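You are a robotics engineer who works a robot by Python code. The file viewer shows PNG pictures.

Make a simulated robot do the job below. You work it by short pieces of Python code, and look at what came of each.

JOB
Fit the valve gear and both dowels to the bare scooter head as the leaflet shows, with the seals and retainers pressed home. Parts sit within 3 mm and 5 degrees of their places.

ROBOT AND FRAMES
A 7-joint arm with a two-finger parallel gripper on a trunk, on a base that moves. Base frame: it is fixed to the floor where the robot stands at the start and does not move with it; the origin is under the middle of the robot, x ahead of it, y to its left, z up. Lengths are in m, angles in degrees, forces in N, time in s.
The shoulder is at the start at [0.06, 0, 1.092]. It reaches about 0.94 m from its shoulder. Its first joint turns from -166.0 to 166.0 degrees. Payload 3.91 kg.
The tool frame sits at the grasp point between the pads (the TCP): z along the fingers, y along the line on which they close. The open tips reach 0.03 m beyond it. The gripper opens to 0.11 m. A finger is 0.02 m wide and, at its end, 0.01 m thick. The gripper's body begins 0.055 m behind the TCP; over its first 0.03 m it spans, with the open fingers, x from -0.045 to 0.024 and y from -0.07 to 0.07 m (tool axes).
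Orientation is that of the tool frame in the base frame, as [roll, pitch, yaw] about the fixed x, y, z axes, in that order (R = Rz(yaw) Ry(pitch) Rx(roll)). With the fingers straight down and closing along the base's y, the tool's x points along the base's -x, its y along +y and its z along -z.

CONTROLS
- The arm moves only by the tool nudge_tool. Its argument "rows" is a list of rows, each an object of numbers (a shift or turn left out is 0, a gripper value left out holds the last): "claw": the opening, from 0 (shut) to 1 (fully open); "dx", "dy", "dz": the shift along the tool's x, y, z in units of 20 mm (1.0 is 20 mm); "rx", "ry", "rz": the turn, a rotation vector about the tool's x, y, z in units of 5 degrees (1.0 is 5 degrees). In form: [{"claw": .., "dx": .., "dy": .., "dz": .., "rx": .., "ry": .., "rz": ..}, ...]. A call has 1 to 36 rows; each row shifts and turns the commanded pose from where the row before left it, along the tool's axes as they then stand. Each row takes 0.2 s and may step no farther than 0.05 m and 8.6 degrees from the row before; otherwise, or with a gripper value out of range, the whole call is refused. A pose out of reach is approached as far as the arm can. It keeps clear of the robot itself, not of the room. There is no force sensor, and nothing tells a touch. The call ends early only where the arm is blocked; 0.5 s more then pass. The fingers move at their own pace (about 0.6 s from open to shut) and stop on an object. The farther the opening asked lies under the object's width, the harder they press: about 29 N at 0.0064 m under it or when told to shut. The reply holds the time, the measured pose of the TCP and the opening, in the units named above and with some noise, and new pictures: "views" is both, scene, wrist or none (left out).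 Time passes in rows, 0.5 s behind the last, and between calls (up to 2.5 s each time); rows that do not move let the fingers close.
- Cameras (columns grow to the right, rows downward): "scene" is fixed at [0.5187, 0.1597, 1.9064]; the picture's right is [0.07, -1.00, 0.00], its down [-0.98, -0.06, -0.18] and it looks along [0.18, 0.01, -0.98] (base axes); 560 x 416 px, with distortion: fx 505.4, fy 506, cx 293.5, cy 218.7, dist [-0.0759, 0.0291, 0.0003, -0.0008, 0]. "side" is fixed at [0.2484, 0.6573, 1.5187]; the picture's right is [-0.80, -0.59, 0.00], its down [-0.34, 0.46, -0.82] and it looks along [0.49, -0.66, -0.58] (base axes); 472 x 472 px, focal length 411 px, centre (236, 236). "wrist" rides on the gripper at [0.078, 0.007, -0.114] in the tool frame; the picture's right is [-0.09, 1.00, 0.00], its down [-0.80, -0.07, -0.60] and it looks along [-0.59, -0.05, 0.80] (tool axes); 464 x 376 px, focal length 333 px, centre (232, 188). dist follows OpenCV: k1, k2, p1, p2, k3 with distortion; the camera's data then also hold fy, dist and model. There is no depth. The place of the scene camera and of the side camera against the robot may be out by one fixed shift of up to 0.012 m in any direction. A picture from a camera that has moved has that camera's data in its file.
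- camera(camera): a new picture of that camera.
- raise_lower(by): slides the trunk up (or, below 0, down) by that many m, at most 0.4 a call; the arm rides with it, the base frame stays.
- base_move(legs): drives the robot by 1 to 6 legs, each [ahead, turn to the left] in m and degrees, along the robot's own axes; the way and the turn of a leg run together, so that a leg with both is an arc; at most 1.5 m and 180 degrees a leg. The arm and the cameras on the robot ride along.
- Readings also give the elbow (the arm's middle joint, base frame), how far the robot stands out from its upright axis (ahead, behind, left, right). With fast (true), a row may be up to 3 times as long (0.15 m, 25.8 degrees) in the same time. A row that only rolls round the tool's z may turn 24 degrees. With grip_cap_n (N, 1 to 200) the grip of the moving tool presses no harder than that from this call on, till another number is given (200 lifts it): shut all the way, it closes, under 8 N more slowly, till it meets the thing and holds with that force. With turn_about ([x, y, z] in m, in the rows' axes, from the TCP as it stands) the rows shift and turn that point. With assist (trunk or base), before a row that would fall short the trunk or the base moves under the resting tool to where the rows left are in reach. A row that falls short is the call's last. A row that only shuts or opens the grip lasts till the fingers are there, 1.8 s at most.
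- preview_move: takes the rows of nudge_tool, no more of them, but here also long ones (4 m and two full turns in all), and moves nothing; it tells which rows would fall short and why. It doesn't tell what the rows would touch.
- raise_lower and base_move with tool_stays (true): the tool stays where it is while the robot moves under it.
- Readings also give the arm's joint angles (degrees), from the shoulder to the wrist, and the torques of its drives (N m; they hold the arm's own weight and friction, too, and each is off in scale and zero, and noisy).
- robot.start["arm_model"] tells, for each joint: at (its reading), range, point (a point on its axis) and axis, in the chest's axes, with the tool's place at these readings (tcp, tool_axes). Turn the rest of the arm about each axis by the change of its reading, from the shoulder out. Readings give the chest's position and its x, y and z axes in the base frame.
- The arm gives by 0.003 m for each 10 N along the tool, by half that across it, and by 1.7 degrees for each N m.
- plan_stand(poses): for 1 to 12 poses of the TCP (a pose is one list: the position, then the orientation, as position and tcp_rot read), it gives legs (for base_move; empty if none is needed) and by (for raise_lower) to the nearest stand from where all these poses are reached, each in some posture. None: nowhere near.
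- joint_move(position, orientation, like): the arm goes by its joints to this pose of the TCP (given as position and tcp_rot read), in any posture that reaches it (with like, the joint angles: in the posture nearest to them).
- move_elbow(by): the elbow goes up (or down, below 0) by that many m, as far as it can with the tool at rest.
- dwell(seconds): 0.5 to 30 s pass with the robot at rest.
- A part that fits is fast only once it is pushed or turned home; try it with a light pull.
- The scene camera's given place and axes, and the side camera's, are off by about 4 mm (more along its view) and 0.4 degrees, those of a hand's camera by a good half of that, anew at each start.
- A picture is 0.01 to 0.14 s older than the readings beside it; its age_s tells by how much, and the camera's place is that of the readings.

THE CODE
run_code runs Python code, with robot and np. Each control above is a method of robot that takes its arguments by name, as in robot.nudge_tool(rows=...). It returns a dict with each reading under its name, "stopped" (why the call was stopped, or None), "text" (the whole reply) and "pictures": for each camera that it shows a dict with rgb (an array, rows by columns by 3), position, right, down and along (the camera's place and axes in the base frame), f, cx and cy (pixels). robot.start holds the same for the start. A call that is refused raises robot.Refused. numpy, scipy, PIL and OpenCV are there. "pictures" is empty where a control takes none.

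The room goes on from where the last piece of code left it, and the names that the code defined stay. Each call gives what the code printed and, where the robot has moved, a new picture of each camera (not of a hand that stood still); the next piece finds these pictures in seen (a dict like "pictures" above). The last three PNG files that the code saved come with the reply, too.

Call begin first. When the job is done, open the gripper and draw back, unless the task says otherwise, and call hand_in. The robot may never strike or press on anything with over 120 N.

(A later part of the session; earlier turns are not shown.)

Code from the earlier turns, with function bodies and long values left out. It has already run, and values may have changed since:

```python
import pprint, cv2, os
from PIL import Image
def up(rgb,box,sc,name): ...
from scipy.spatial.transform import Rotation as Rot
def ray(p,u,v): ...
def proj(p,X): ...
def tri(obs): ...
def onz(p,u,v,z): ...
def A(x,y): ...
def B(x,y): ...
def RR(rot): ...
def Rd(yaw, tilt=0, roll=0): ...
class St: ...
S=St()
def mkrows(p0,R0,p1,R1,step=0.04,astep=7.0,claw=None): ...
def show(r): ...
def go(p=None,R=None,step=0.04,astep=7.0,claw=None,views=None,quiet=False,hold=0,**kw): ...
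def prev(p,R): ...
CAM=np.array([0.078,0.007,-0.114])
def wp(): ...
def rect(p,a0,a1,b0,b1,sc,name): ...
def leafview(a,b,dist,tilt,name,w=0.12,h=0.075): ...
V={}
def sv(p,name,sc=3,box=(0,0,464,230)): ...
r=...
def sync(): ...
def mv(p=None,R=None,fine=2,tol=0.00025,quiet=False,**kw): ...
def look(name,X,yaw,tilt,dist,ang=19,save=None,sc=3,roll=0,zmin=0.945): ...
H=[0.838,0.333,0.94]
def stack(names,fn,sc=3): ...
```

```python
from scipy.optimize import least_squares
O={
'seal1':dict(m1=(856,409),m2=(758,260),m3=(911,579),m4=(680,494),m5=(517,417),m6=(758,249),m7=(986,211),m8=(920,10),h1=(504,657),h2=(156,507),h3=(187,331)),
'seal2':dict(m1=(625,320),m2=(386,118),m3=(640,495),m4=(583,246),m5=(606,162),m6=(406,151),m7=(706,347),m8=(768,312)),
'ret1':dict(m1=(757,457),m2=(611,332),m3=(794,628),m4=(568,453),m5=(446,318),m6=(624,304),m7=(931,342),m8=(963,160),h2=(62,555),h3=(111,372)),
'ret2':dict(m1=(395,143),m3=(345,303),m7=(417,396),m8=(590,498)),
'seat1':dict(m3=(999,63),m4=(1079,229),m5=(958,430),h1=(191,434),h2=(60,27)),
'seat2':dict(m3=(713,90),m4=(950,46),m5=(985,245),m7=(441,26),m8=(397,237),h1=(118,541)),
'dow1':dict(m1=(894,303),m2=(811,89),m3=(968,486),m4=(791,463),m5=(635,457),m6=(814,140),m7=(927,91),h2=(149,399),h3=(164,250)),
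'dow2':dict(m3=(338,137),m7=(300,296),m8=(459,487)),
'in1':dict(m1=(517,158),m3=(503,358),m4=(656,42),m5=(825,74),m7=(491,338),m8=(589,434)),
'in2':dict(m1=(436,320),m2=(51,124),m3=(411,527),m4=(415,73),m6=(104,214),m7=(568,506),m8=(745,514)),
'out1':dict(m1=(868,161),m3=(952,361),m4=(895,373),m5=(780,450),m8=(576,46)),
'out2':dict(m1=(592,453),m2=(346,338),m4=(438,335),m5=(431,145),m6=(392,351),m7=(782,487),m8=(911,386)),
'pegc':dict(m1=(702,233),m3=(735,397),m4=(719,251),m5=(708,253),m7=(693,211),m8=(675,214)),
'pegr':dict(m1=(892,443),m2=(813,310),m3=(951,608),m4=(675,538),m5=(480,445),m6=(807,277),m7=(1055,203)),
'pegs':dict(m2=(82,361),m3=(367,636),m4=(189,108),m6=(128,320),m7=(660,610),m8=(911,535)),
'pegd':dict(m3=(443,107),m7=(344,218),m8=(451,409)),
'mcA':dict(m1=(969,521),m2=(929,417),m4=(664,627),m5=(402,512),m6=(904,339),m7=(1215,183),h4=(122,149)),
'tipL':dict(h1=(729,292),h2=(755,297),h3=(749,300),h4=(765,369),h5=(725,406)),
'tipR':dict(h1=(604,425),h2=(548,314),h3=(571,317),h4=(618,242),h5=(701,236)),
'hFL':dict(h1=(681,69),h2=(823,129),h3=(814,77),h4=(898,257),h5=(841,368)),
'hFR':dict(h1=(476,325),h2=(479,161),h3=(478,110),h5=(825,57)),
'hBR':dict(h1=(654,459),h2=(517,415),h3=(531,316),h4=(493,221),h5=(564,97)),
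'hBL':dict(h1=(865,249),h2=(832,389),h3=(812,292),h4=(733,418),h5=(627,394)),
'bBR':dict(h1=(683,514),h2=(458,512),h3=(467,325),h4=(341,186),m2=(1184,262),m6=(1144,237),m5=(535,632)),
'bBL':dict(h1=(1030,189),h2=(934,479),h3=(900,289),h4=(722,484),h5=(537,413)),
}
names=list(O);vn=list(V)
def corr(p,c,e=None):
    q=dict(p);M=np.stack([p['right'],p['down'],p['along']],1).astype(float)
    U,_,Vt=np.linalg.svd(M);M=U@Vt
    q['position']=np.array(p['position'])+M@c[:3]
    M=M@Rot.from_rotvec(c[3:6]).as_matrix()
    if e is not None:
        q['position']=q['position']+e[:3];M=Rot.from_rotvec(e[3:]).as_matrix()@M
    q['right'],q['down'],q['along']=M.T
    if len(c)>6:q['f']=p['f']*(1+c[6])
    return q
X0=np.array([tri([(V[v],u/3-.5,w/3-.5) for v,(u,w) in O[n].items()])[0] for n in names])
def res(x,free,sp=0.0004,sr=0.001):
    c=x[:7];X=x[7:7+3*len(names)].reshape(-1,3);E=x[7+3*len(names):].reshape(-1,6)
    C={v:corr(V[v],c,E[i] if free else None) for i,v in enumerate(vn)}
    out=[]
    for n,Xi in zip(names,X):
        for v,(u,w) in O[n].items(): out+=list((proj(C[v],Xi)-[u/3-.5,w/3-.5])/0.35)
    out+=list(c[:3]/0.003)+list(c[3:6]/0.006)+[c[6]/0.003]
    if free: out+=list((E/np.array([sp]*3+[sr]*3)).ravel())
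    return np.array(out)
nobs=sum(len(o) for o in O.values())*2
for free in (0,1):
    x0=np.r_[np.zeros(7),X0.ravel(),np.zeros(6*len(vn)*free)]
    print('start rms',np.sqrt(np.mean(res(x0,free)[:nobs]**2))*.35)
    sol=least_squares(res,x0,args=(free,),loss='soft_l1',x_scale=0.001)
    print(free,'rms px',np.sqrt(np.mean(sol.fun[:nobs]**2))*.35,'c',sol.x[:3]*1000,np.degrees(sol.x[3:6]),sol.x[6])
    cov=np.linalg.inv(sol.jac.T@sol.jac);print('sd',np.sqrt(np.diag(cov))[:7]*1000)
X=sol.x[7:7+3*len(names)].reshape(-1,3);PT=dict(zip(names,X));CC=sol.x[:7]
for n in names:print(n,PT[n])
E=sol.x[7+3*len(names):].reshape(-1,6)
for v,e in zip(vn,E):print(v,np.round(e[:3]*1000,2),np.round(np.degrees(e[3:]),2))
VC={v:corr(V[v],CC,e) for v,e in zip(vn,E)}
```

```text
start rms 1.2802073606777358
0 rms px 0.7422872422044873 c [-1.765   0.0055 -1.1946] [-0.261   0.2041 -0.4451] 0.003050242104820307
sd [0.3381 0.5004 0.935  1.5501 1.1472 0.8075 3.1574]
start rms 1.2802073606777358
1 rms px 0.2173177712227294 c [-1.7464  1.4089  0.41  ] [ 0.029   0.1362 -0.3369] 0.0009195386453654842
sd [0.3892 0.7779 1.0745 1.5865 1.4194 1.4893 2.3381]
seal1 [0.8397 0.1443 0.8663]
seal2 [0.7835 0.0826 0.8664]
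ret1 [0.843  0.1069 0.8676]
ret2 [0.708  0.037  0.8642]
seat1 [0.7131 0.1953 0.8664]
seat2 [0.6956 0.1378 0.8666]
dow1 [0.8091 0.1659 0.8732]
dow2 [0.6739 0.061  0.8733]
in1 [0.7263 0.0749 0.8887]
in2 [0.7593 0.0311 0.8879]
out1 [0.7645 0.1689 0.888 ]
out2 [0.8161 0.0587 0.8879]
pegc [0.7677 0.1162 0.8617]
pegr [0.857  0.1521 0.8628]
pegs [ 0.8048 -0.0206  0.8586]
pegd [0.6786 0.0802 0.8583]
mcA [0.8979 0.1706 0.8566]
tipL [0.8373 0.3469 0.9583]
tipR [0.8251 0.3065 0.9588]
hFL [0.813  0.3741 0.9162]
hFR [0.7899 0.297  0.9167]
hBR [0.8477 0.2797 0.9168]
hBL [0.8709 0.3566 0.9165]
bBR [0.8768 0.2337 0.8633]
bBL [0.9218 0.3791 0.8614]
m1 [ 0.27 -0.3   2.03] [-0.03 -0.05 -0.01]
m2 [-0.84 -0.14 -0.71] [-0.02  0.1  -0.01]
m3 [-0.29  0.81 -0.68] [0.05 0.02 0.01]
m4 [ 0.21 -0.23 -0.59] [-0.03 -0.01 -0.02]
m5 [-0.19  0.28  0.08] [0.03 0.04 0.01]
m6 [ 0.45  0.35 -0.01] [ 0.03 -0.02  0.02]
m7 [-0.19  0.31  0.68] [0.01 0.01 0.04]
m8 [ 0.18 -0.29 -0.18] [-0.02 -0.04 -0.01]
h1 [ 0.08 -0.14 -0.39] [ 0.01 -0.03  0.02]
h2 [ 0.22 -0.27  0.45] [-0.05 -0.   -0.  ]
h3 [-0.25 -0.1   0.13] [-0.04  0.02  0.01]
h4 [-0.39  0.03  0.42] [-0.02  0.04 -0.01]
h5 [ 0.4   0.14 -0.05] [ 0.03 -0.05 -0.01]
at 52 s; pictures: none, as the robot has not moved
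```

```python
# camera in the tool frame
Ms=[];ps=[]
for v in vn[3:]:
    p=V[v];R=RR(p['rot']);ps.append(R.T@(p['position']-p['tcp']));Ms.append(R.T@np.stack([p['right'],p['down'],p['along']],1))
print(np.mean(ps,0),np.std(ps,0));M=np.mean(Ms,0)
TC0=dict(position=np.mean(ps,0),right=M[:,0],down=M[:,1],along=M[:,2],f=V['m1']['f'],cx=232.,cy=188.)
TC=corr(TC0,CC);print(TC)
for uv in [(352,387),(384,485),(1066,331),(1052,435)]:
    print(onz(TC,uv[0]/3-.5,uv[1]/3-.5,0.03))
mv([0.76,0.2,1.06],Rd(-17,0),fine=0)
r=go(claw=0.0,hold=5);FP={};FP[0]=wp();sv(FP[0],'a.png',6,(130,90,330,240))
r=go(claw=0.25,hold=5);FP[.25]=wp();sv(FP[.25],'b.png',6,(130,90,330,240))
```

```text
[ 0.0777  0.0067 -0.1138] [0.0007 0.0007 0.0008]
{'position': array([ 0.0765,  0.0048, -0.1143]), 'right': array([-0.0818,  0.9967,  0.002 ]), 'down': array([-0.8013, -0.0645, -0.5948]), 'along': array([-0.5927, -0.0502,  0.8039]), 'f': np.float64(333.2061144150422), 'cx': 232.0, 'cy': 188.0}
[ 0.0096 -0.056   0.03  ]
[-0.0087 -0.0558  0.03  ]
[0.01   0.0556 0.03  ]
[-0.0081  0.0558  0.03  ]
t 54.5 pos [0.7589 0.1981 1.0611] err mm [-1.1 -1.9  1.1] rot err [ 0.3  0.3 -0.4] open 0.11 stop None
t 56.5 pos [0.7592 0.1986 1.0609] err mm [-0.8 -1.4  0.9] rot err [ 0.2  0.4 -0.1] open 0.0 stop None
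t 58.1 pos [0.7592 0.1995 1.0604] err mm [-0.8 -0.5  0.4] rot err [ 0.2  0.4 -0.1] open 0.0279 stop None
at 58 s; pictures: scene, wrist, side, a.png, b.png
```

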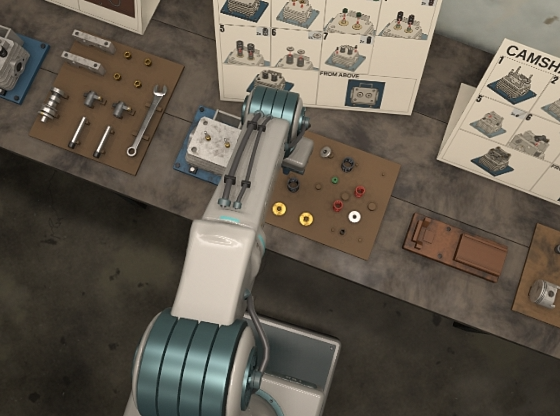

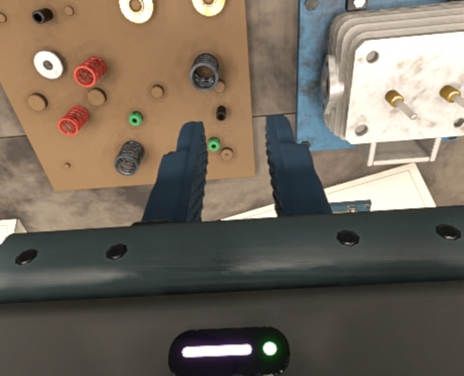

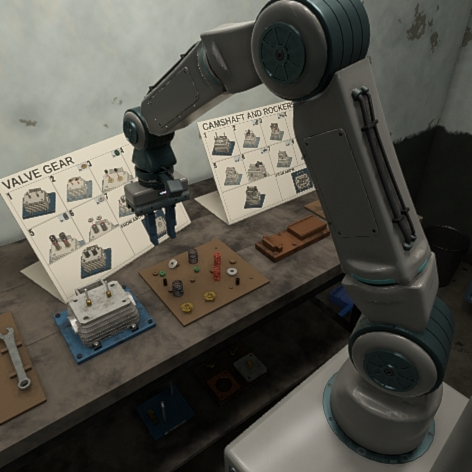

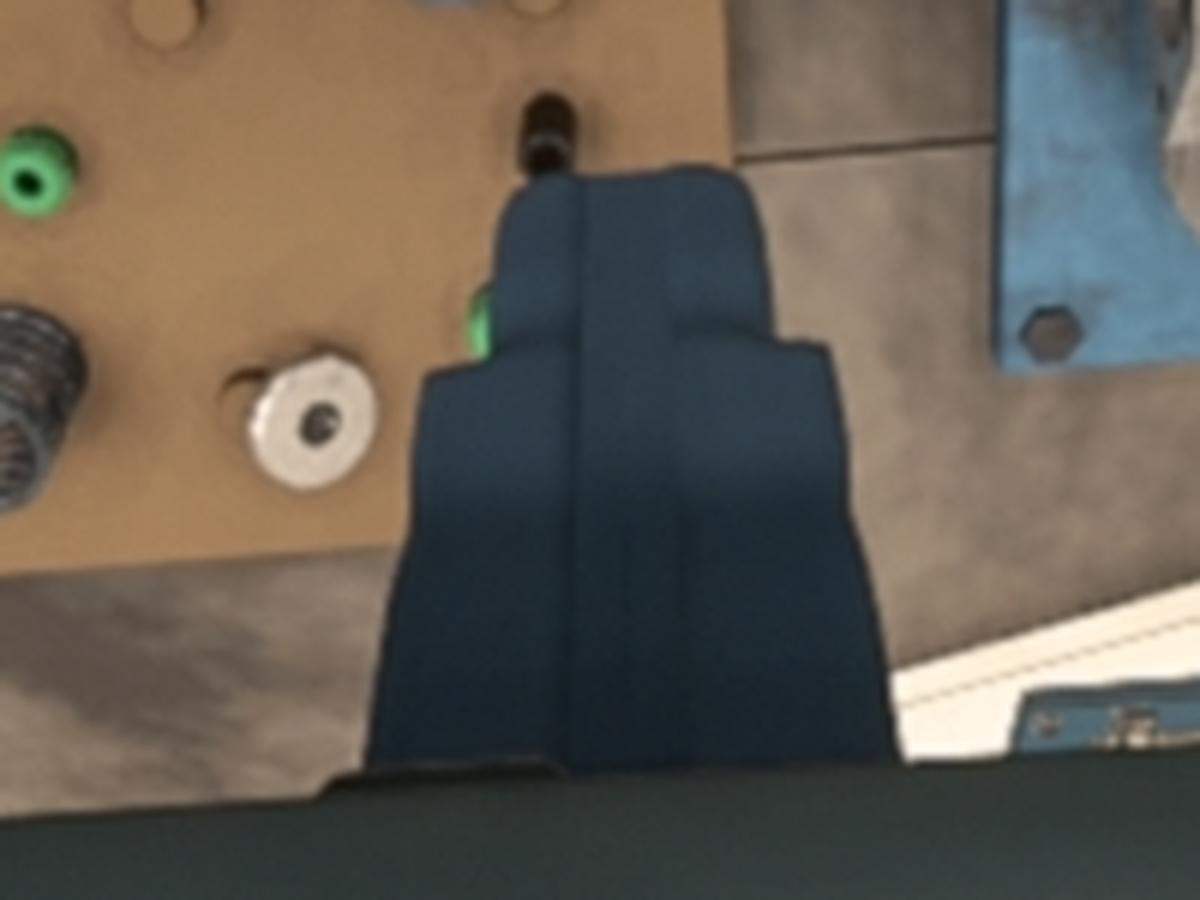

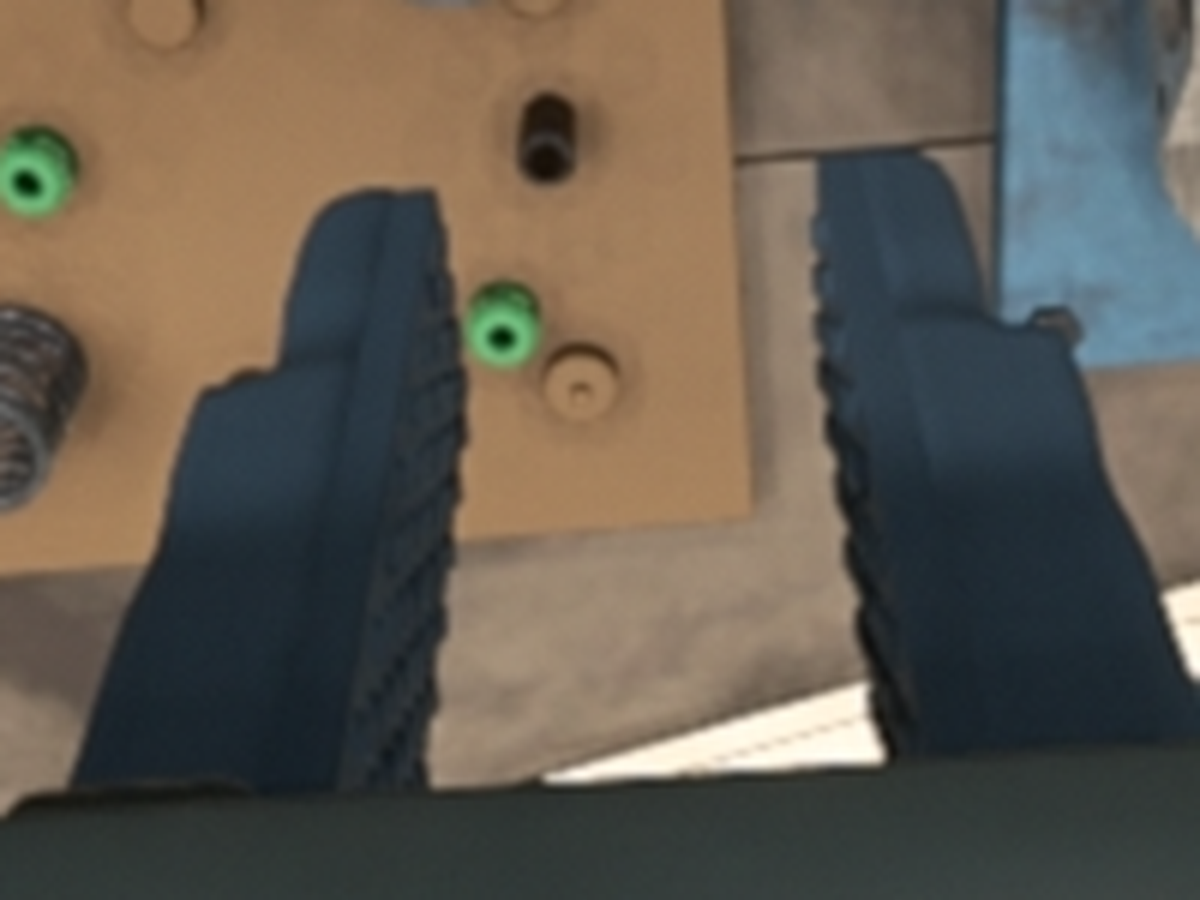

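```python
print(FP[0]['position'],FP[.25]['position'],seen['wrist']['position'])
print(FP[0]['along'],FP[.25]['along'])
for i in range(8):
    r=robot.nudge_tool(rows=[dict(claw=0.3 if i%2 else 0.4),dict(dx=0.),dict(dx=0.)],views='wrist');p=r['pictures']['wrist'];S.last=r
    a=cv2.cvtColor(p['rgb'],cv2.COLOR_RGB2GRAY)[:128,:128].astype(np.float32);b=cv2.cvtColor(FP[0]['rgb'],cv2.COLOR_RGB2GRAY)[:128,:128].astype(np.float32)
    print(r['t'],r['position'],r['tcp_rot'],p['position'],p['along'],r['opening'],np.round(cv2.phaseCorrelate(a,b)[0],2),r['joint angles'])
```

```text
[0.688  0.2269 1.1764] [0.6881 0.2271 1.1763] [0.6881 0.2271 1.1763]
[ 0.5459 -0.222  -0.8079] [ 0.5459 -0.222  -0.8079]
59.1 [0.7593, 0.1996, 1.0602] [179.9, -0.4, 162.9] [0.6882 0.2272 1.1762] [ 0.5458 -0.2221 -0.808 ] 0.0441 [0.31 0.06] [-17.6, 21.3, -10.9, 103.7, 5.0, 55.9, 8.8]
60.1 [0.7594, 0.1997, 1.0601] [179.9, -0.4, 162.9] [0.6883 0.2273 1.1761] [ 0.5457 -0.2222 -0.808 ] 0.0331 [0.5  0.04] [-17.6, 21.3, -10.9, 103.7, 5.0, 55.9, 8.8]
61.1 [0.7592, 0.1998, 1.0603] [179.9, -0.4, 162.9] [0.6882 0.2274 1.1763] [ 0.5456 -0.2223 -0.8081] 0.0443 [ 0.33 -0.21] [-17.6, 21.2, -10.9, 103.8, 5.0, 55.9, 8.9]
62.1 [0.7593, 0.1984, 1.0593] [179.9, -0.3, 162.9] [0.688  0.2278 1.1745] [ 0.5492 -0.2212 -0.8059] 0.033 [ 0.64 -0.2 ] [-17.6, 21.0, -10.9, 104.1, 5.0, 55.5, 8.8]
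63.1 [0.7598, 0.1986, 1.0619] [179.9, -0.3, 162.9] [0.6876 0.2283 1.1756] [ 0.5493 -0.2229 -0.8054] 0.0442 [0.36 0.17] [-17.6, 21.0, -10.9, 104.0, 4.9, 55.6, 8.9]
64.3 [0.7595, 0.199, 1.0623] [179.9, -0.3, 162.9] [0.688  0.2276 1.1742] [ 0.5475 -0.2228 -0.8065] 0.0327 [-0.39  0.7 ] [-17.5, 21.0, -11.0, 104.0, 5.0, 55.6, 8.8]
65.3 [0.7596, 0.1991, 1.0622] [179.9, -0.3, 162.9] [0.6881 0.2278 1.1741] [ 0.5474 -0.2229 -0.8066] 0.0441 [-0.2  0.6] [-17.6, 21.0, -11.0, 104.0, 4.9, 55.6, 8.8]
66.3 [0.7597, 0.1992, 1.062] [179.9, -0.3, 162.9] [0.6882 0.2279 1.174 ] [ 0.5473 -0.223  -0.8066] 0.033 [-0.02  0.6 ] [-17.6, 21.1, -10.9, 104.0, 4.9, 55.6, 8.8]
at 66 s; pictures: scene, wrist, side
```

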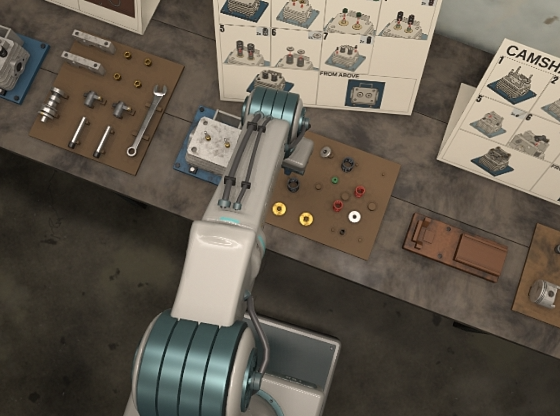

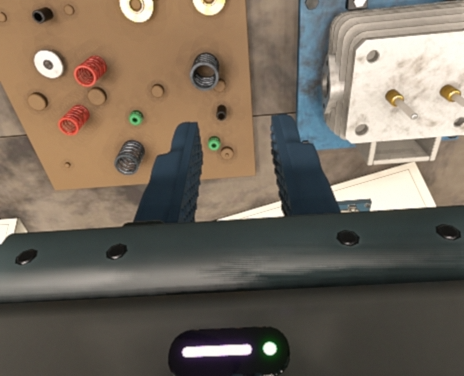

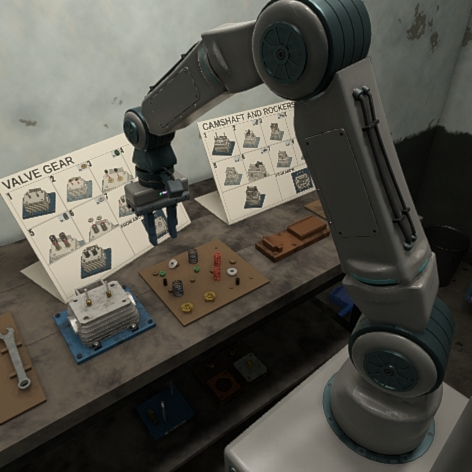

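```python
mv([0.72,0.13,1.02],Rd(-17,20),fine=0,claw=1.0)
look('s1',[0.70,0.15,0.862],-17,40,0.235,ang=14,zmin=0.925,save='a.png')
look('s2',[0.695,0.06,0.862],-25,40,0.235,ang=14,zmin=0.925,save='b.png')
mv([0.76,0.12,0.98],Rd(-17,30),fine=0)
look('s3',[0.84,0.12,0.862],-17,40,0.25,ang=14,zmin=0.93,save='c.png')
```

```text
t 67.5 pos [0.7191 0.1293 1.0195] err mm [-0.9 -0.7 -0.5] rot err [-0.1 -0.1 -0. ] open 0.1097 stop None
t 68.5 pos [0.6668 0.158  0.9796] err mm [ 20.7 -11.   16.7] rot err [ 1.7  5.5 -0.1] open 0.1097 stop None
t 69.4 pos [0.6686 0.1538 0.9785] err mm [24.3 67.5 15.6] rot err [2.2 4.9 7.4] open 0.1097 stop None
t 71.1 pos [0.7598 0.1203 0.9811] err mm [-0.2  0.3  1.1] rot err [-0.1  0.3 -0.1] open 0.1097 stop None
t 72.1 pos [0.776  0.1431 0.9695] err mm [ 1.3 -0.  -2.3] rot err [0.  0.1 0.1] open 0.1097 stop None
at 73 s; pictures: scene, wrist, side, a.png, b.png, c.png
```

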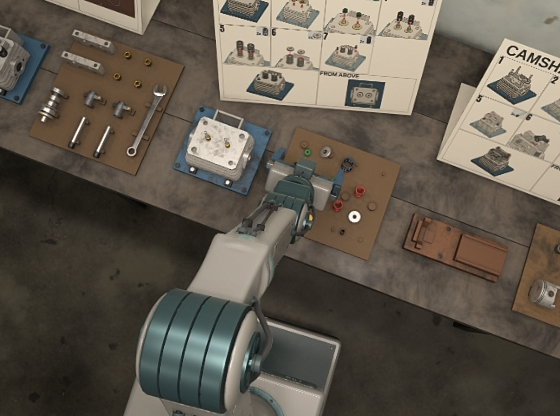

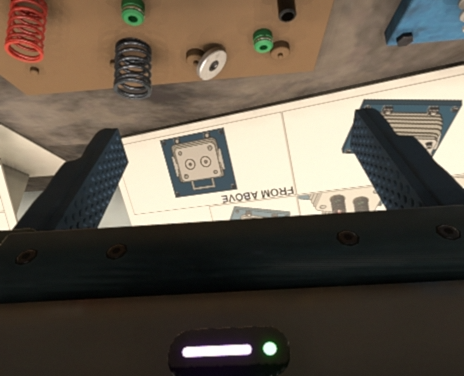

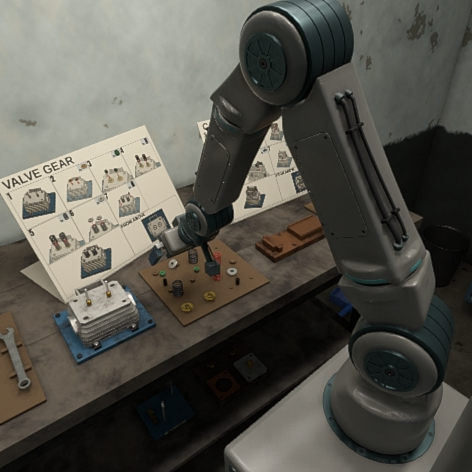

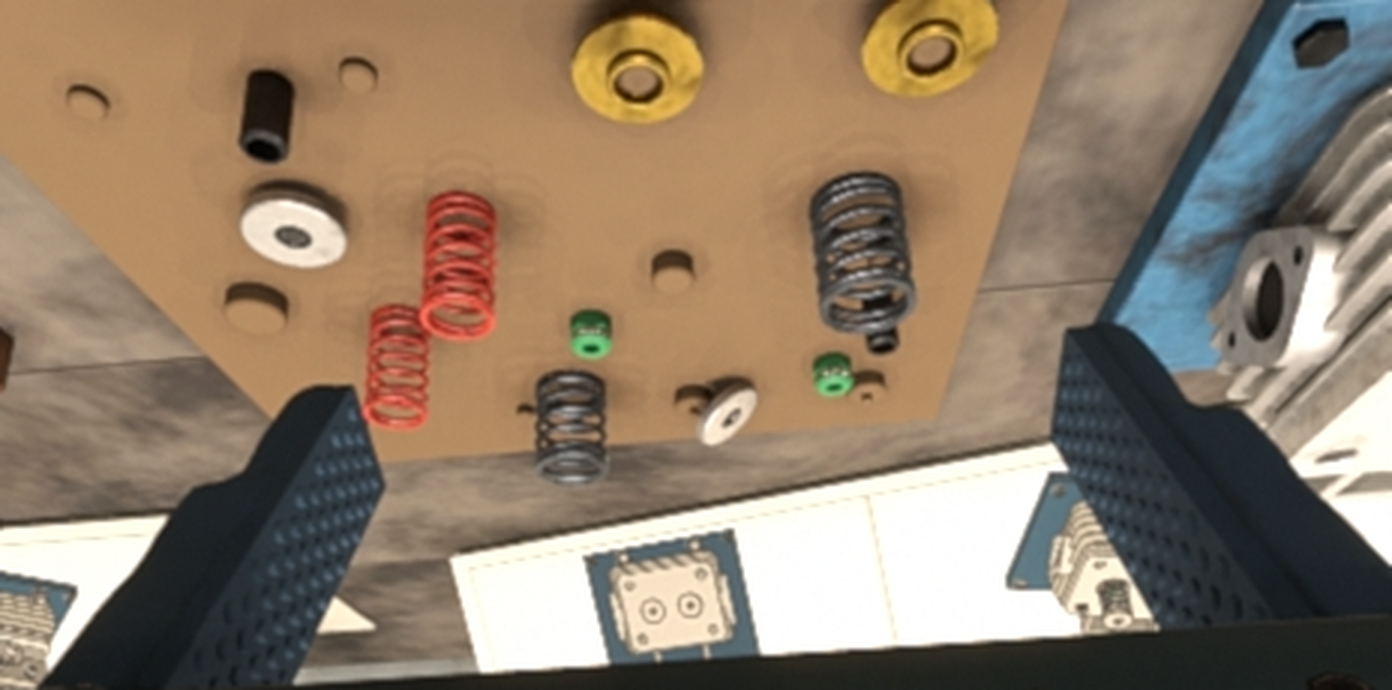

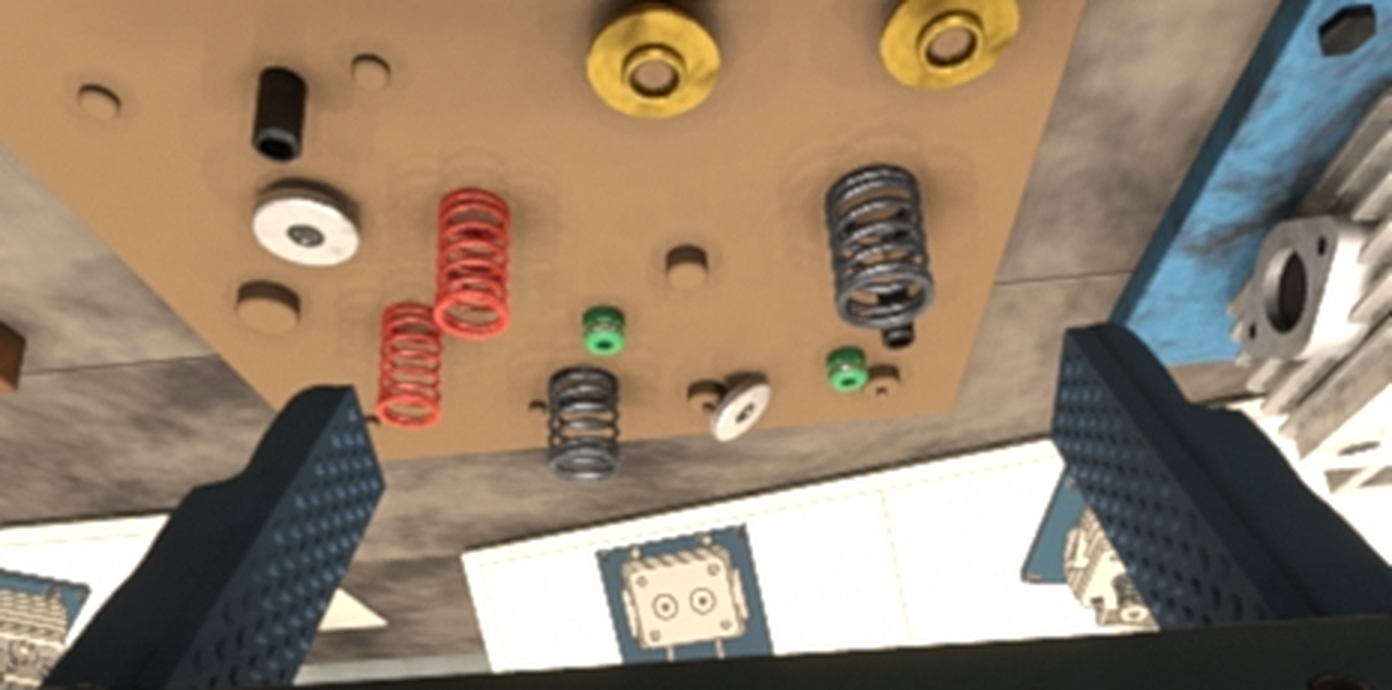

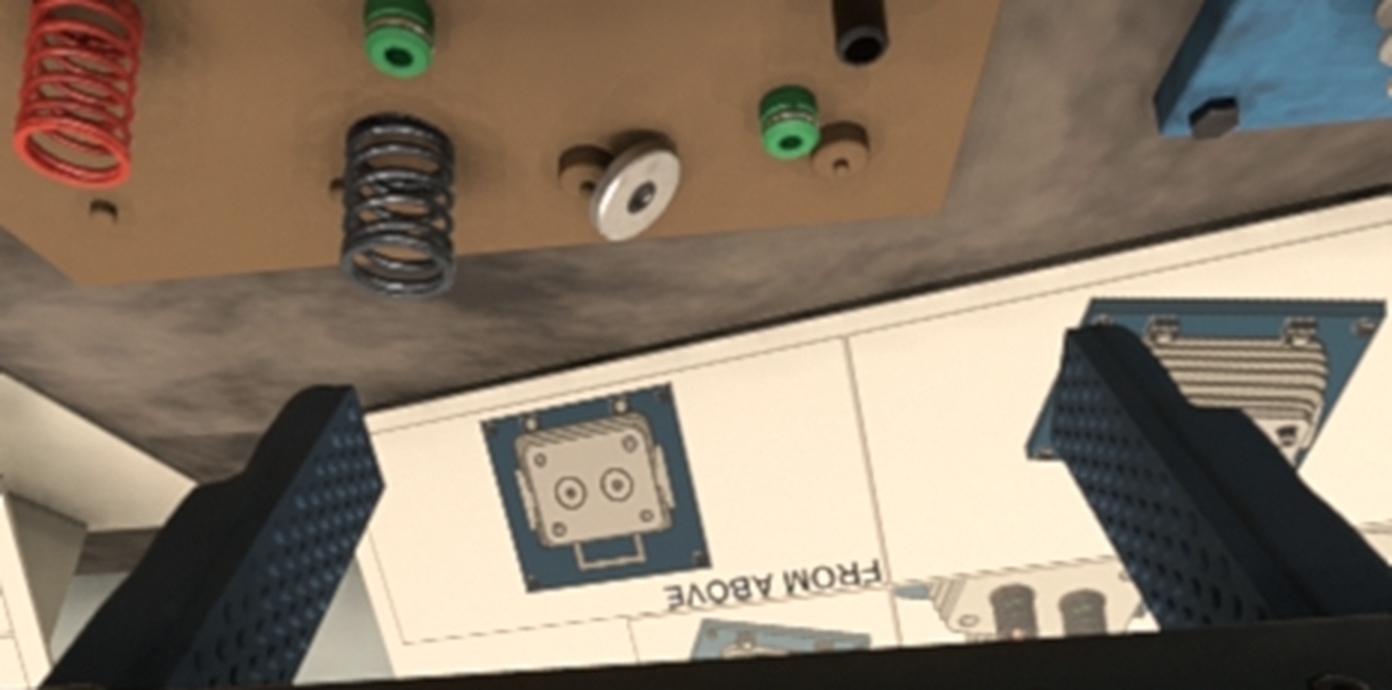

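```python
from scipy.ndimage import map_coordinates, gaussian_filter
mv([0.76,0.2,1.03],Rd(-17,0),fine=0)
def chan(p,kind):
    a=p['rgb'].astype(float)
    if kind=='gray':return a.mean(2)
    if kind=='gold':return (a[...,0]+a[...,1])/2-a[...,2]
    if kind=='blue':return a[...,2]
    if kind=='green':return a[...,1]-a[...,0]
    if kind=='red':return a[...,0]-a[...,1]*1.3
    if kind=='neutral':return (a[...,2]+4)/(a[...,0]+4)*150
def emeas(im,P,N,rng=3,pol=0,thr=4):
    # pol=+1: brighter along N
    t=np.arange(-rng-.5,rng+.51,0.125)
    Q=P[:,None]+t[None,:,None]*N[:,None]
    prof=map_coordinates(im,[Q[...,1],Q[...,0]],order=3,mode='nearest')
    g=(prof[:,8:]-prof[:,:-8]);tt=t[4:-4]
    g=np.abs(g) if pol==0 else g*pol
    k=g.argmax(1);ok=(k>0)&(k<len(tt)-1)&(g.max(1)>thr)
    ok&=(P[:,0]>2)&(P[:,0]<im.shape[1]-3)&(P[:,1]>2)&(P[:,1]<im.shape[0]-3)
    return P+tt[k][:,None]*N,ok,g.max(1)
def circ(c,r,n=40,ax=(0,0,1),a0=0,a1=360):
    ax=np.array(ax,float);ax/=np.linalg.norm(ax);e1=np.array([1.,0,0])-ax*ax[0];e1/=np.linalg.norm(e1);e2=np.cross(ax,e1)
    a=np.radians(np.linspace(a0,a1,n,endpoint=False));D=np.cos(a)[:,None]*e1+np.sin(a)[:,None]*e2
    return np.array(c)+r*D,D,np.cross(ax,D)
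def pn(p,X,D,T):
    P=proj(p,X);t=proj(p,X+T*1e-4)-P;d=proj(p,X+D*1e-4)-P
    N=np.stack([t[:,1],-t[:,0]],1);N/=np.linalg.norm(N,axis=1)[:,None];N*=np.sign((N*d).sum(1))[:,None]
    return P,N
def ortho(p,c,z,hw,sc,yaw=-16.7):
    # top view: up = ahead
    g=np.arange(-hw,hw,1/sc);aa,bb=np.meshgrid(g,g)
    f=np.array([np.cos(np.radians(yaw)),np.sin(np.radians(yaw)),0]);l=np.array([-f[1],f[0],0])
    X=np.array([c[0],c[1],z])-aa[...,None]*l-bb[...,None]*f
    uv=proj(p,X.reshape(-1,3)).reshape(*aa.shape,2).astype(np.float32)
    return cv2.remap(p['rgb'],uv[...,0],uv[...,1],cv2.INTER_CUBIC)
HC=np.mean([PT[k] for k in ('hFL','hFR','hBR','hBL')],0);print(HC)
Image.fromarray(np.vstack([np.hstack([ortho(VC[v],HC,HC[2],0.06,5000) for v in vv]) for vv in (('h1','h2'),('h3','h5'))])).save('a.png')
```

```text
t 74.4 pos [0.7598 0.1986 1.0307] err mm [-0.2 -1.4  0.7] rot err [-0.   0.  -0.1] open 0.1097 stop None
[0.8304 0.3268 0.9165]
at 74 s; pictures: scene, wrist, side, a.png
```

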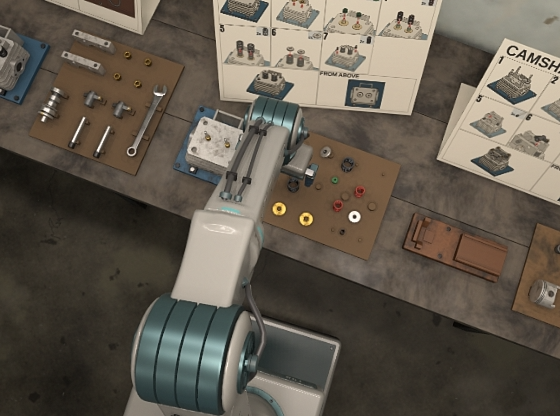

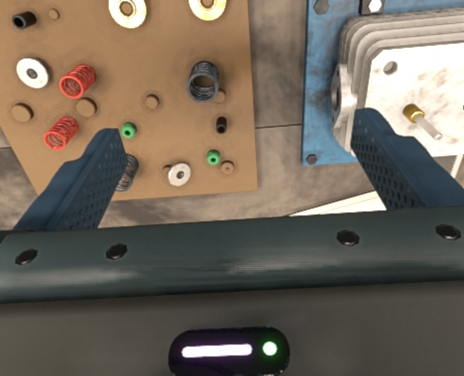

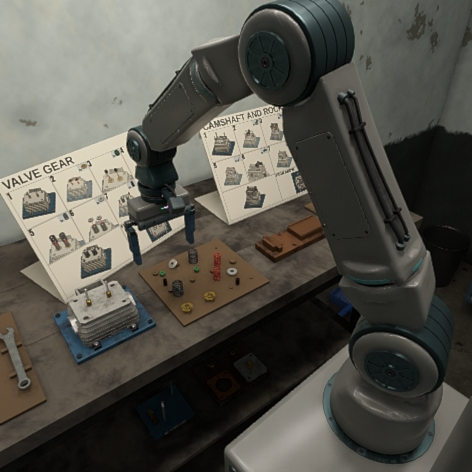

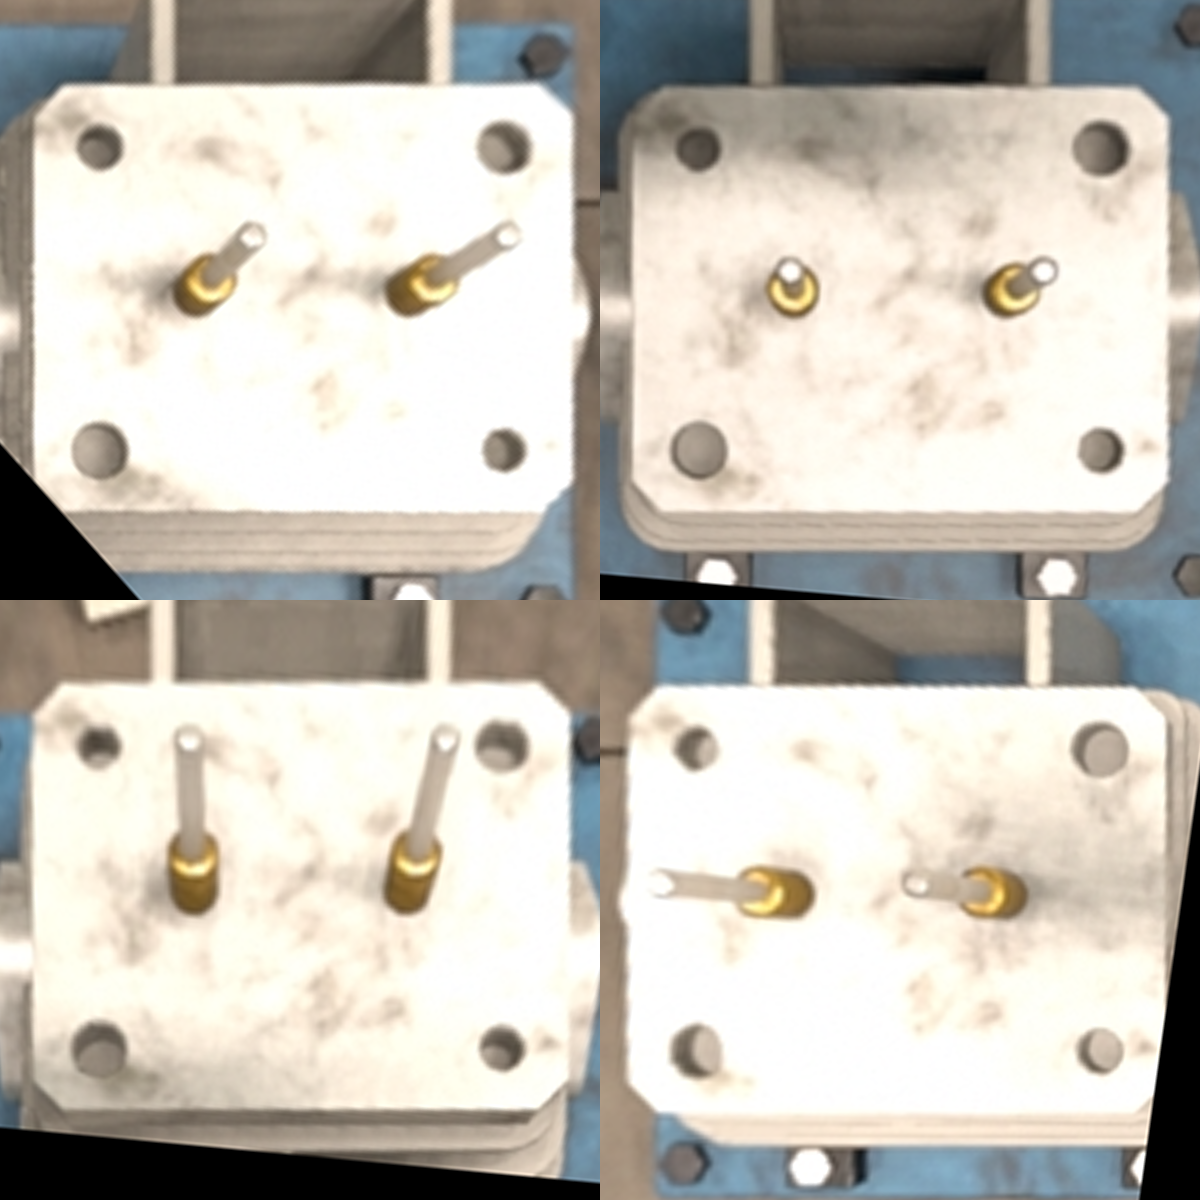

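```python
def line(a,b,out,n):
    a=np.array(a);b=np.array(b);t=np.linspace(0,1,n)[:,None];T=(b-a)/np.linalg.norm(b-a)
    return a+t*(b-a),np.tile(out,(n,1)).astype(float),np.tile(T,(n,1))
def sil(p,c,r,z0,z1,n=8):
    v=np.array(c[:2])-p['position'][:2];d=np.linalg.norm(v);v/=d;s=np.array([-v[1],v[0]]);k=min(r/d,0.99);o=[]
    for sg in(1,-1):
        D=sg*s*np.sqrt(1-k*k)-v*k
        o.append(line([*(c[:2]+r*D),z0],[*(c[:2]+r*D),z1],[*D,0],n))
    return [np.vstack([o[0][i],o[1][i]]) for i in range(3)]
def facing(p,c):
    v=p['position'][:2]-np.array(c[:2]);return np.degrees(np.arctan2(v[1],v[0]))
# head parameters
hp0=np.r_[np.concatenate([PT[k][:2] for k in ('hFL','hFR','hBR','hBL')]),.0055,.0043,.0055,.0043, HC[2], .0428,.0425,.0537,.0537, np.radians(-16.7),PT['tipL'][:2],PT['tipR'][:2],.0047,.0025]
def headmodel(hp,p,stems=(0,1),holes=(0,1,2,3),guides=(0,1)):
    z=hp[12];M=[]
    for i in holes: M.append((circ([hp[2*i],hp[2*i+1],z],hp[8+i],28),'gray',1))
    f=np.array([np.cos(hp[17]),np.sin(hp[17]),0]);l=np.array([-f[1],f[0],0]);c=np.array([HC[0],HC[1],z])
    M.append((line(c+hp[13]*f-.045*l,c+hp[13]*f+.045*l,f,30),'gray',-1))
    M.append((line(c-hp[14]*f-.045*l,c-hp[14]*f+.045*l,-f,30),'gray',-1))
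    M.append((line(c+hp[15]*l-.034*f,c+hp[15]*l+.034*f,l,22),'gray',-1))
    M.append((line(c-hp[16]*l-.034*f,c-hp[16]*l+.034*f,-l,22),'gray',-1))
    for i in guides:
        cc=hp[18+2*i:20+2*i];a=facing(p,cc)
        M.append((circ([*cc,z],hp[22],12,a0=a-80,a1=a+90),'blue',1))
        M.append((sil(p,cc,hp[22],z+.001,z+.009,5),'blue',1))
    for i in stems:
        cc=hp[18+2*i:20+2*i]
        M.append((sil(p,cc,hp[23],z+.027,z+.039,8),'gray',1))
    return M
def catm(M): return [np.vstack([m[0][i] for m in M]) for i in range(3)]
def measure(p,M,rng,mask=None,thr=6):
    Q=[];NN=[];OK=[]
    ch={}
    for (X,D,T),k,pol in M:
        if k not in ch: ch[k]=chan(p,k)
        P,N=pn(p,X,D,T);q,ok,g=emeas(ch[k],P,N,rng,pol,thr)
        ok&=(P[:,1]<226-P[:,0]*0.058)
        if mask is not None: ok&=mask[np.clip(P[:,1].round().astype(int),0,375),np.clip(P[:,0].round().astype(int),0,463)]
        Q.append(q);NN.append(N);OK.append(ok)
    return np.vstack(Q),np.vstack(NN),np.concatenate(OK)
def shifted(p,e):
    q=dict(p);M=Rot.from_rotvec(e[3:]).as_matrix()
    q['position']=p['position']+e[:3]
    for k in('right','down','along'):q[k]=M@p[k]
    return q
hv=['h1','h2','h3','h4','h5']
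x=np.r_[hp0,np.zeros(30)]
for it,rng in enumerate((2.5,1.5,1.2)):
    cams=[shifted(VC[v],x[24+6*i:30+6*i]) for i,v in enumerate(hv)]
    ms=[measure(c,headmodel(x[:24],c),rng) for c in cams]
    def f(x):
        o=[]
        for i,v in enumerate(hv):
            c=shifted(VC[v],x[24+6*i:30+6*i]);X=catm(headmodel(x[:24],c))[0];Q,N,ok=ms[i]
            o.append(((proj(c,X)-Q)*N).sum(1)[ok]/0.4)
        o.append((x[24:].reshape(-1,6)/np.array([.0003]*3+[.0007]*3)).ravel())
        return np.concatenate(o)
    so=least_squares(f,x,loss='soft_l1',x_scale=0.001);x=so.x
    print(np.median(np.abs(so.fun))*.4,len(so.fun))
HP=x[:24];print(np.round(HP*1000,2));print(np.round(x[24:].reshape(-1,6)*1000,2))
def overlay(p,Xs,fn=None,sc=6,box=(130,60,330,215),cols=None,pts=None):
    x0,y0,x1,y1=box
    im=np.array(Image.fromarray(p['rgb'][y0:y1,x0:x1]).resize(((x1-x0)*sc,(y1-y0)*sc),Image.BICUBIC))
    for i,X in enumerate(Xs):
        col=(cols or [(255,0,0),(0,0,255),(0,200,0),(255,0,255),(0,200,200)]*9)[i]
        for u,v in np.atleast_2d(proj(p,X)): cv2.circle(im,(int(round((u+.5-x0)*sc)),int(round((v+.5-y0)*sc))),1,col,-1)
    if fn:Image.fromarray(im).save(fn)
    return im
c=shifted(VC['h3'],x[36:42]);overlay(c,[catm(headmodel(HP,c))[0]],'a.png',7,(130,0,310,130));
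```

```text
0.15626705555751946 1435
0.14184353908507039 1434
0.17481073601640745 1429
[ 813.03  374.07  790.09  297.13  847.74  279.81  870.8   356.76    5.67
    4.48    5.52    4.38  917.24   42.69   42.23   53.59   53.39 -292.48
  837.63  346.85  825.48  306.33    4.8     2.39]
[[ 0.08 -0.02 -0.7   0.25  0.01  0.31]
 [ 0.05  0.05  0.44 -0.    0.21  0.19]
 [-0.   -0.05  0.02  1.04  0.08 -0.69]
 [-0.35 -0.14  0.71 -0.03  0.42  0.09]
 [ 0.11  0.15 -0.57 -0.3  -0.27 -0.09]]
at 74 s; pictures: a.png
```

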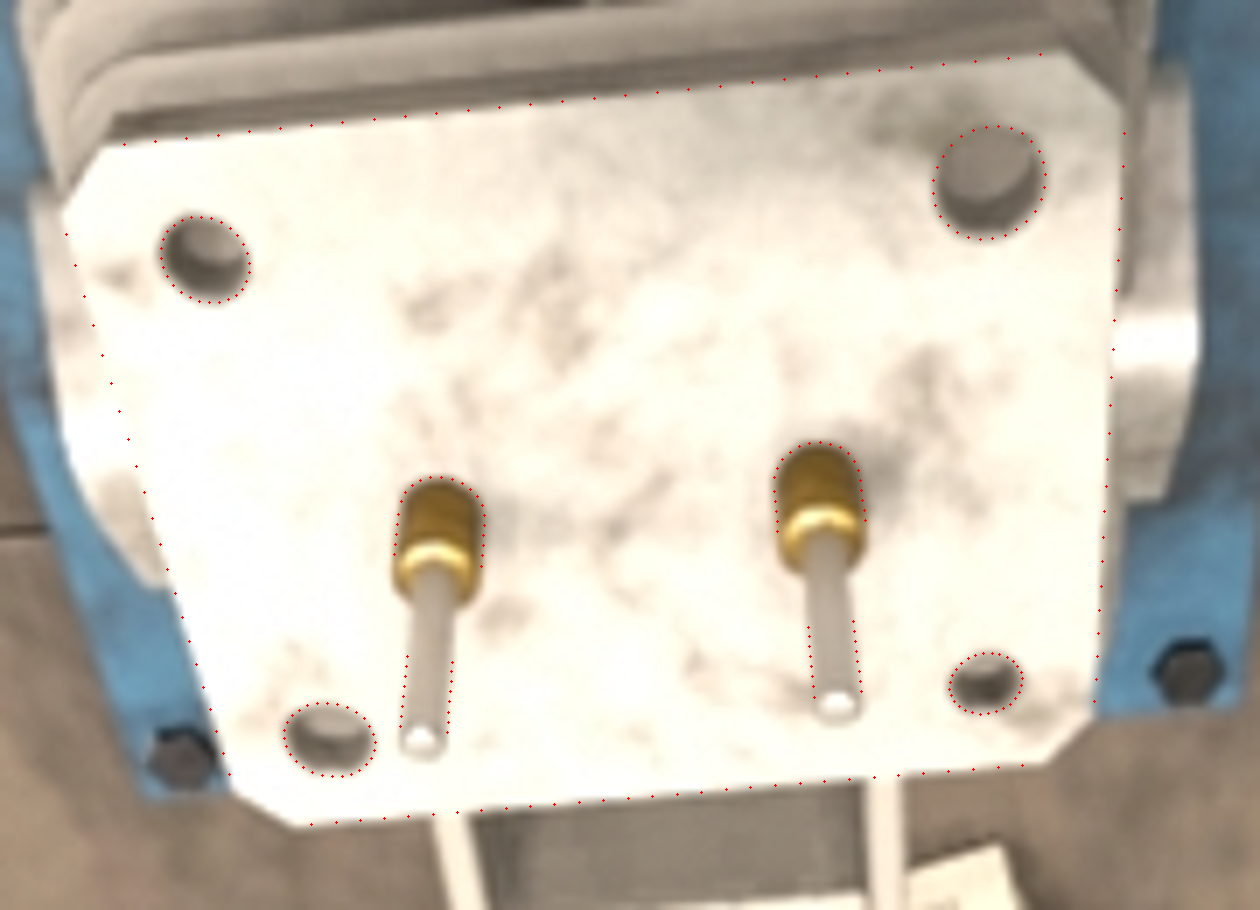

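```python
def fitcirc(cams,c,r,kind,pol,tilt=False,ax=(0,0,1),arc=None,rngs=(3,2,1.2),fix=(),n=48,thr=5,mask=None,ret=False):
    x=np.r_[c,r,ax[0]/ax[2],ax[1]/ax[2]];x0=x.copy()
    free=[i for i in range(6 if tilt else 4) if i not in fix]
    def mod(x,p):
        if arc is None:return circ(x[:3],x[3],n,(x[4],x[5],1))
        a=facing(p,x0);return circ(x[:3],x[3],n,(x[4],x[5],1),a+arc[0],a+arc[1])
    for rng in rngs:
        ms=[measure(p,[(mod(x,p),kind,pol)],rng,mask,thr) for p in cams]
        def f(y):
            z=x.copy();z[free]=y
            return np.concatenate([((proj(p,mod(z,p)[0])-Q)*N).sum(1)[ok]/0.3 for p,(Q,N,ok) in zip(cams,ms)])
        so=least_squares(f,x[free],loss='soft_l1',x_scale=[0.001 if i<4 else 0.05 for i in free]);x[free]=so.x
    if not ret:print('c',np.round(x[:3]*1000,2),'r',round(x[3]*1000,2),'tilt',np.round(x[4:],3),'med px',round(np.median(np.abs(so.fun))*.3,2),len(so.fun))
    return x
vs=lambda n:[VC[v] for v in O[n] if v[0]=='m']
F={}
for n in('seat1','seat2'):
    print(n);F[n]=fitcirc(vs(n),PT[n]-[0,0,.002],.013,'gray',-1,tilt=True)
for n in('ret1','ret2'):
    print(n);F[n]=fitcirc(vs(n),PT[n],.0115,'gray',-1,tilt=True,ax=(0.1,0.5,1) if n=='ret1' else (0,0,1),rngs=(4,3,2,1.2))
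for n in('in1','in2'):
    print(n);F[n]=fitcirc(vs(n),PT[n],.009,'red',-1,arc=(90,270))
for n in('out1','out2'):
    print(n);F[n]=fitcirc(vs(n),PT[n],.012,'neutral',-1,arc=(90,270))
for n in('seal1','seal2'):
    print(n);F[n]=fitcirc(vs(n),PT[n],.0055,'green',-1,arc=(90,270));fitcirc(vs(n),PT[n],.0025,'gray',1,rngs=(1.5,1))
for n in('dow1','dow2'):
    print(n);F[n]=fitcirc(vs(n),PT[n],.005,'gray',1,arc=(90,270))
def tile(n,views,Xs,hw=22,sc=9):
    ims=[]
    for v in views:
        p=VC[v] if isinstance(v,str) else v
        u,w=proj(p,n).round().astype(int);u=np.clip(u,hw,463-hw);w=np.clip(w,hw,375-hw)
        ims.append(overlay(p,Xs,None,sc,(u-hw,w-hw,u+hw,w+hw)))
    return np.hstack(ims)
cx=lambda x:circ(x[:3],x[3],30,(x[4],x[5],1))[0]
for v in('s1','s2','s3'):VC[v]=corr(V[v],CC)
Image.fromarray(np.vstack([tile(F['ret1'][:3],['m2','m5','m6','s3'],[cx(F['ret1'])],sc=8),tile(F['ret2'][:3],['m3','m8','s1','s2'],[cx(F['ret2'])],sc=8),tile(F['seat2'][:3],['m3','m8','s1','s2'],[cx(F['seat2'])],sc=8)])).save('a.png')
```

```text
seat1
c [713.2  195.4  865.14] r 13.64 tilt [ 0.    -0.016] med px 0.16 132
seat2
c [695.96 137.72 865.71] r 13.63 tilt [ 0.029 -0.004] med px 0.18 204
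ret1
c [842.82 106.2  867.72] r 12.29 tilt [0.191 0.702] med px 0.08 362
ret2
c [708.22  37.45 864.86] r 12.31 tilt [0.013 0.028] med px 0.09 192
in1
c [726.04  74.72 890.11] r 9.14 tilt [0. 0.] med px 0.23 238
in2
c [759.32  31.08 889.01] r 9.09 tilt [0. 0.] med px 0.18 312
out1
c [764.45 169.03 888.53] r 12.55 tilt [0. 0.] med px 0.19 230
out2
c [816.29  58.62 888.73] r 11.78 tilt [0. 0.] med px 0.22 321
seal1
c [839.53 144.27 866.32] r 6.01 tilt [0. 0.] med px 0.16 375
c [839.58 144.24 867.2 ] r 2.44 tilt [0. 0.] med px 0.15 366
seal2
c [783.64  82.62 866.21] r 6.04 tilt [0. 0.] med px 0.08 384
c [783.66  82.61 867.32] r 2.45 tilt [0. 0.] med px 0.15 384
dow1
c [808.86 165.49 875.06] r 3.64 tilt [0. 0.] med px 0.26 268
dow2
c [673.96  61.31 875.71] r 3.05 tilt [0. 0.] med px 0.18 144
at 74 s; pictures: a.png
```

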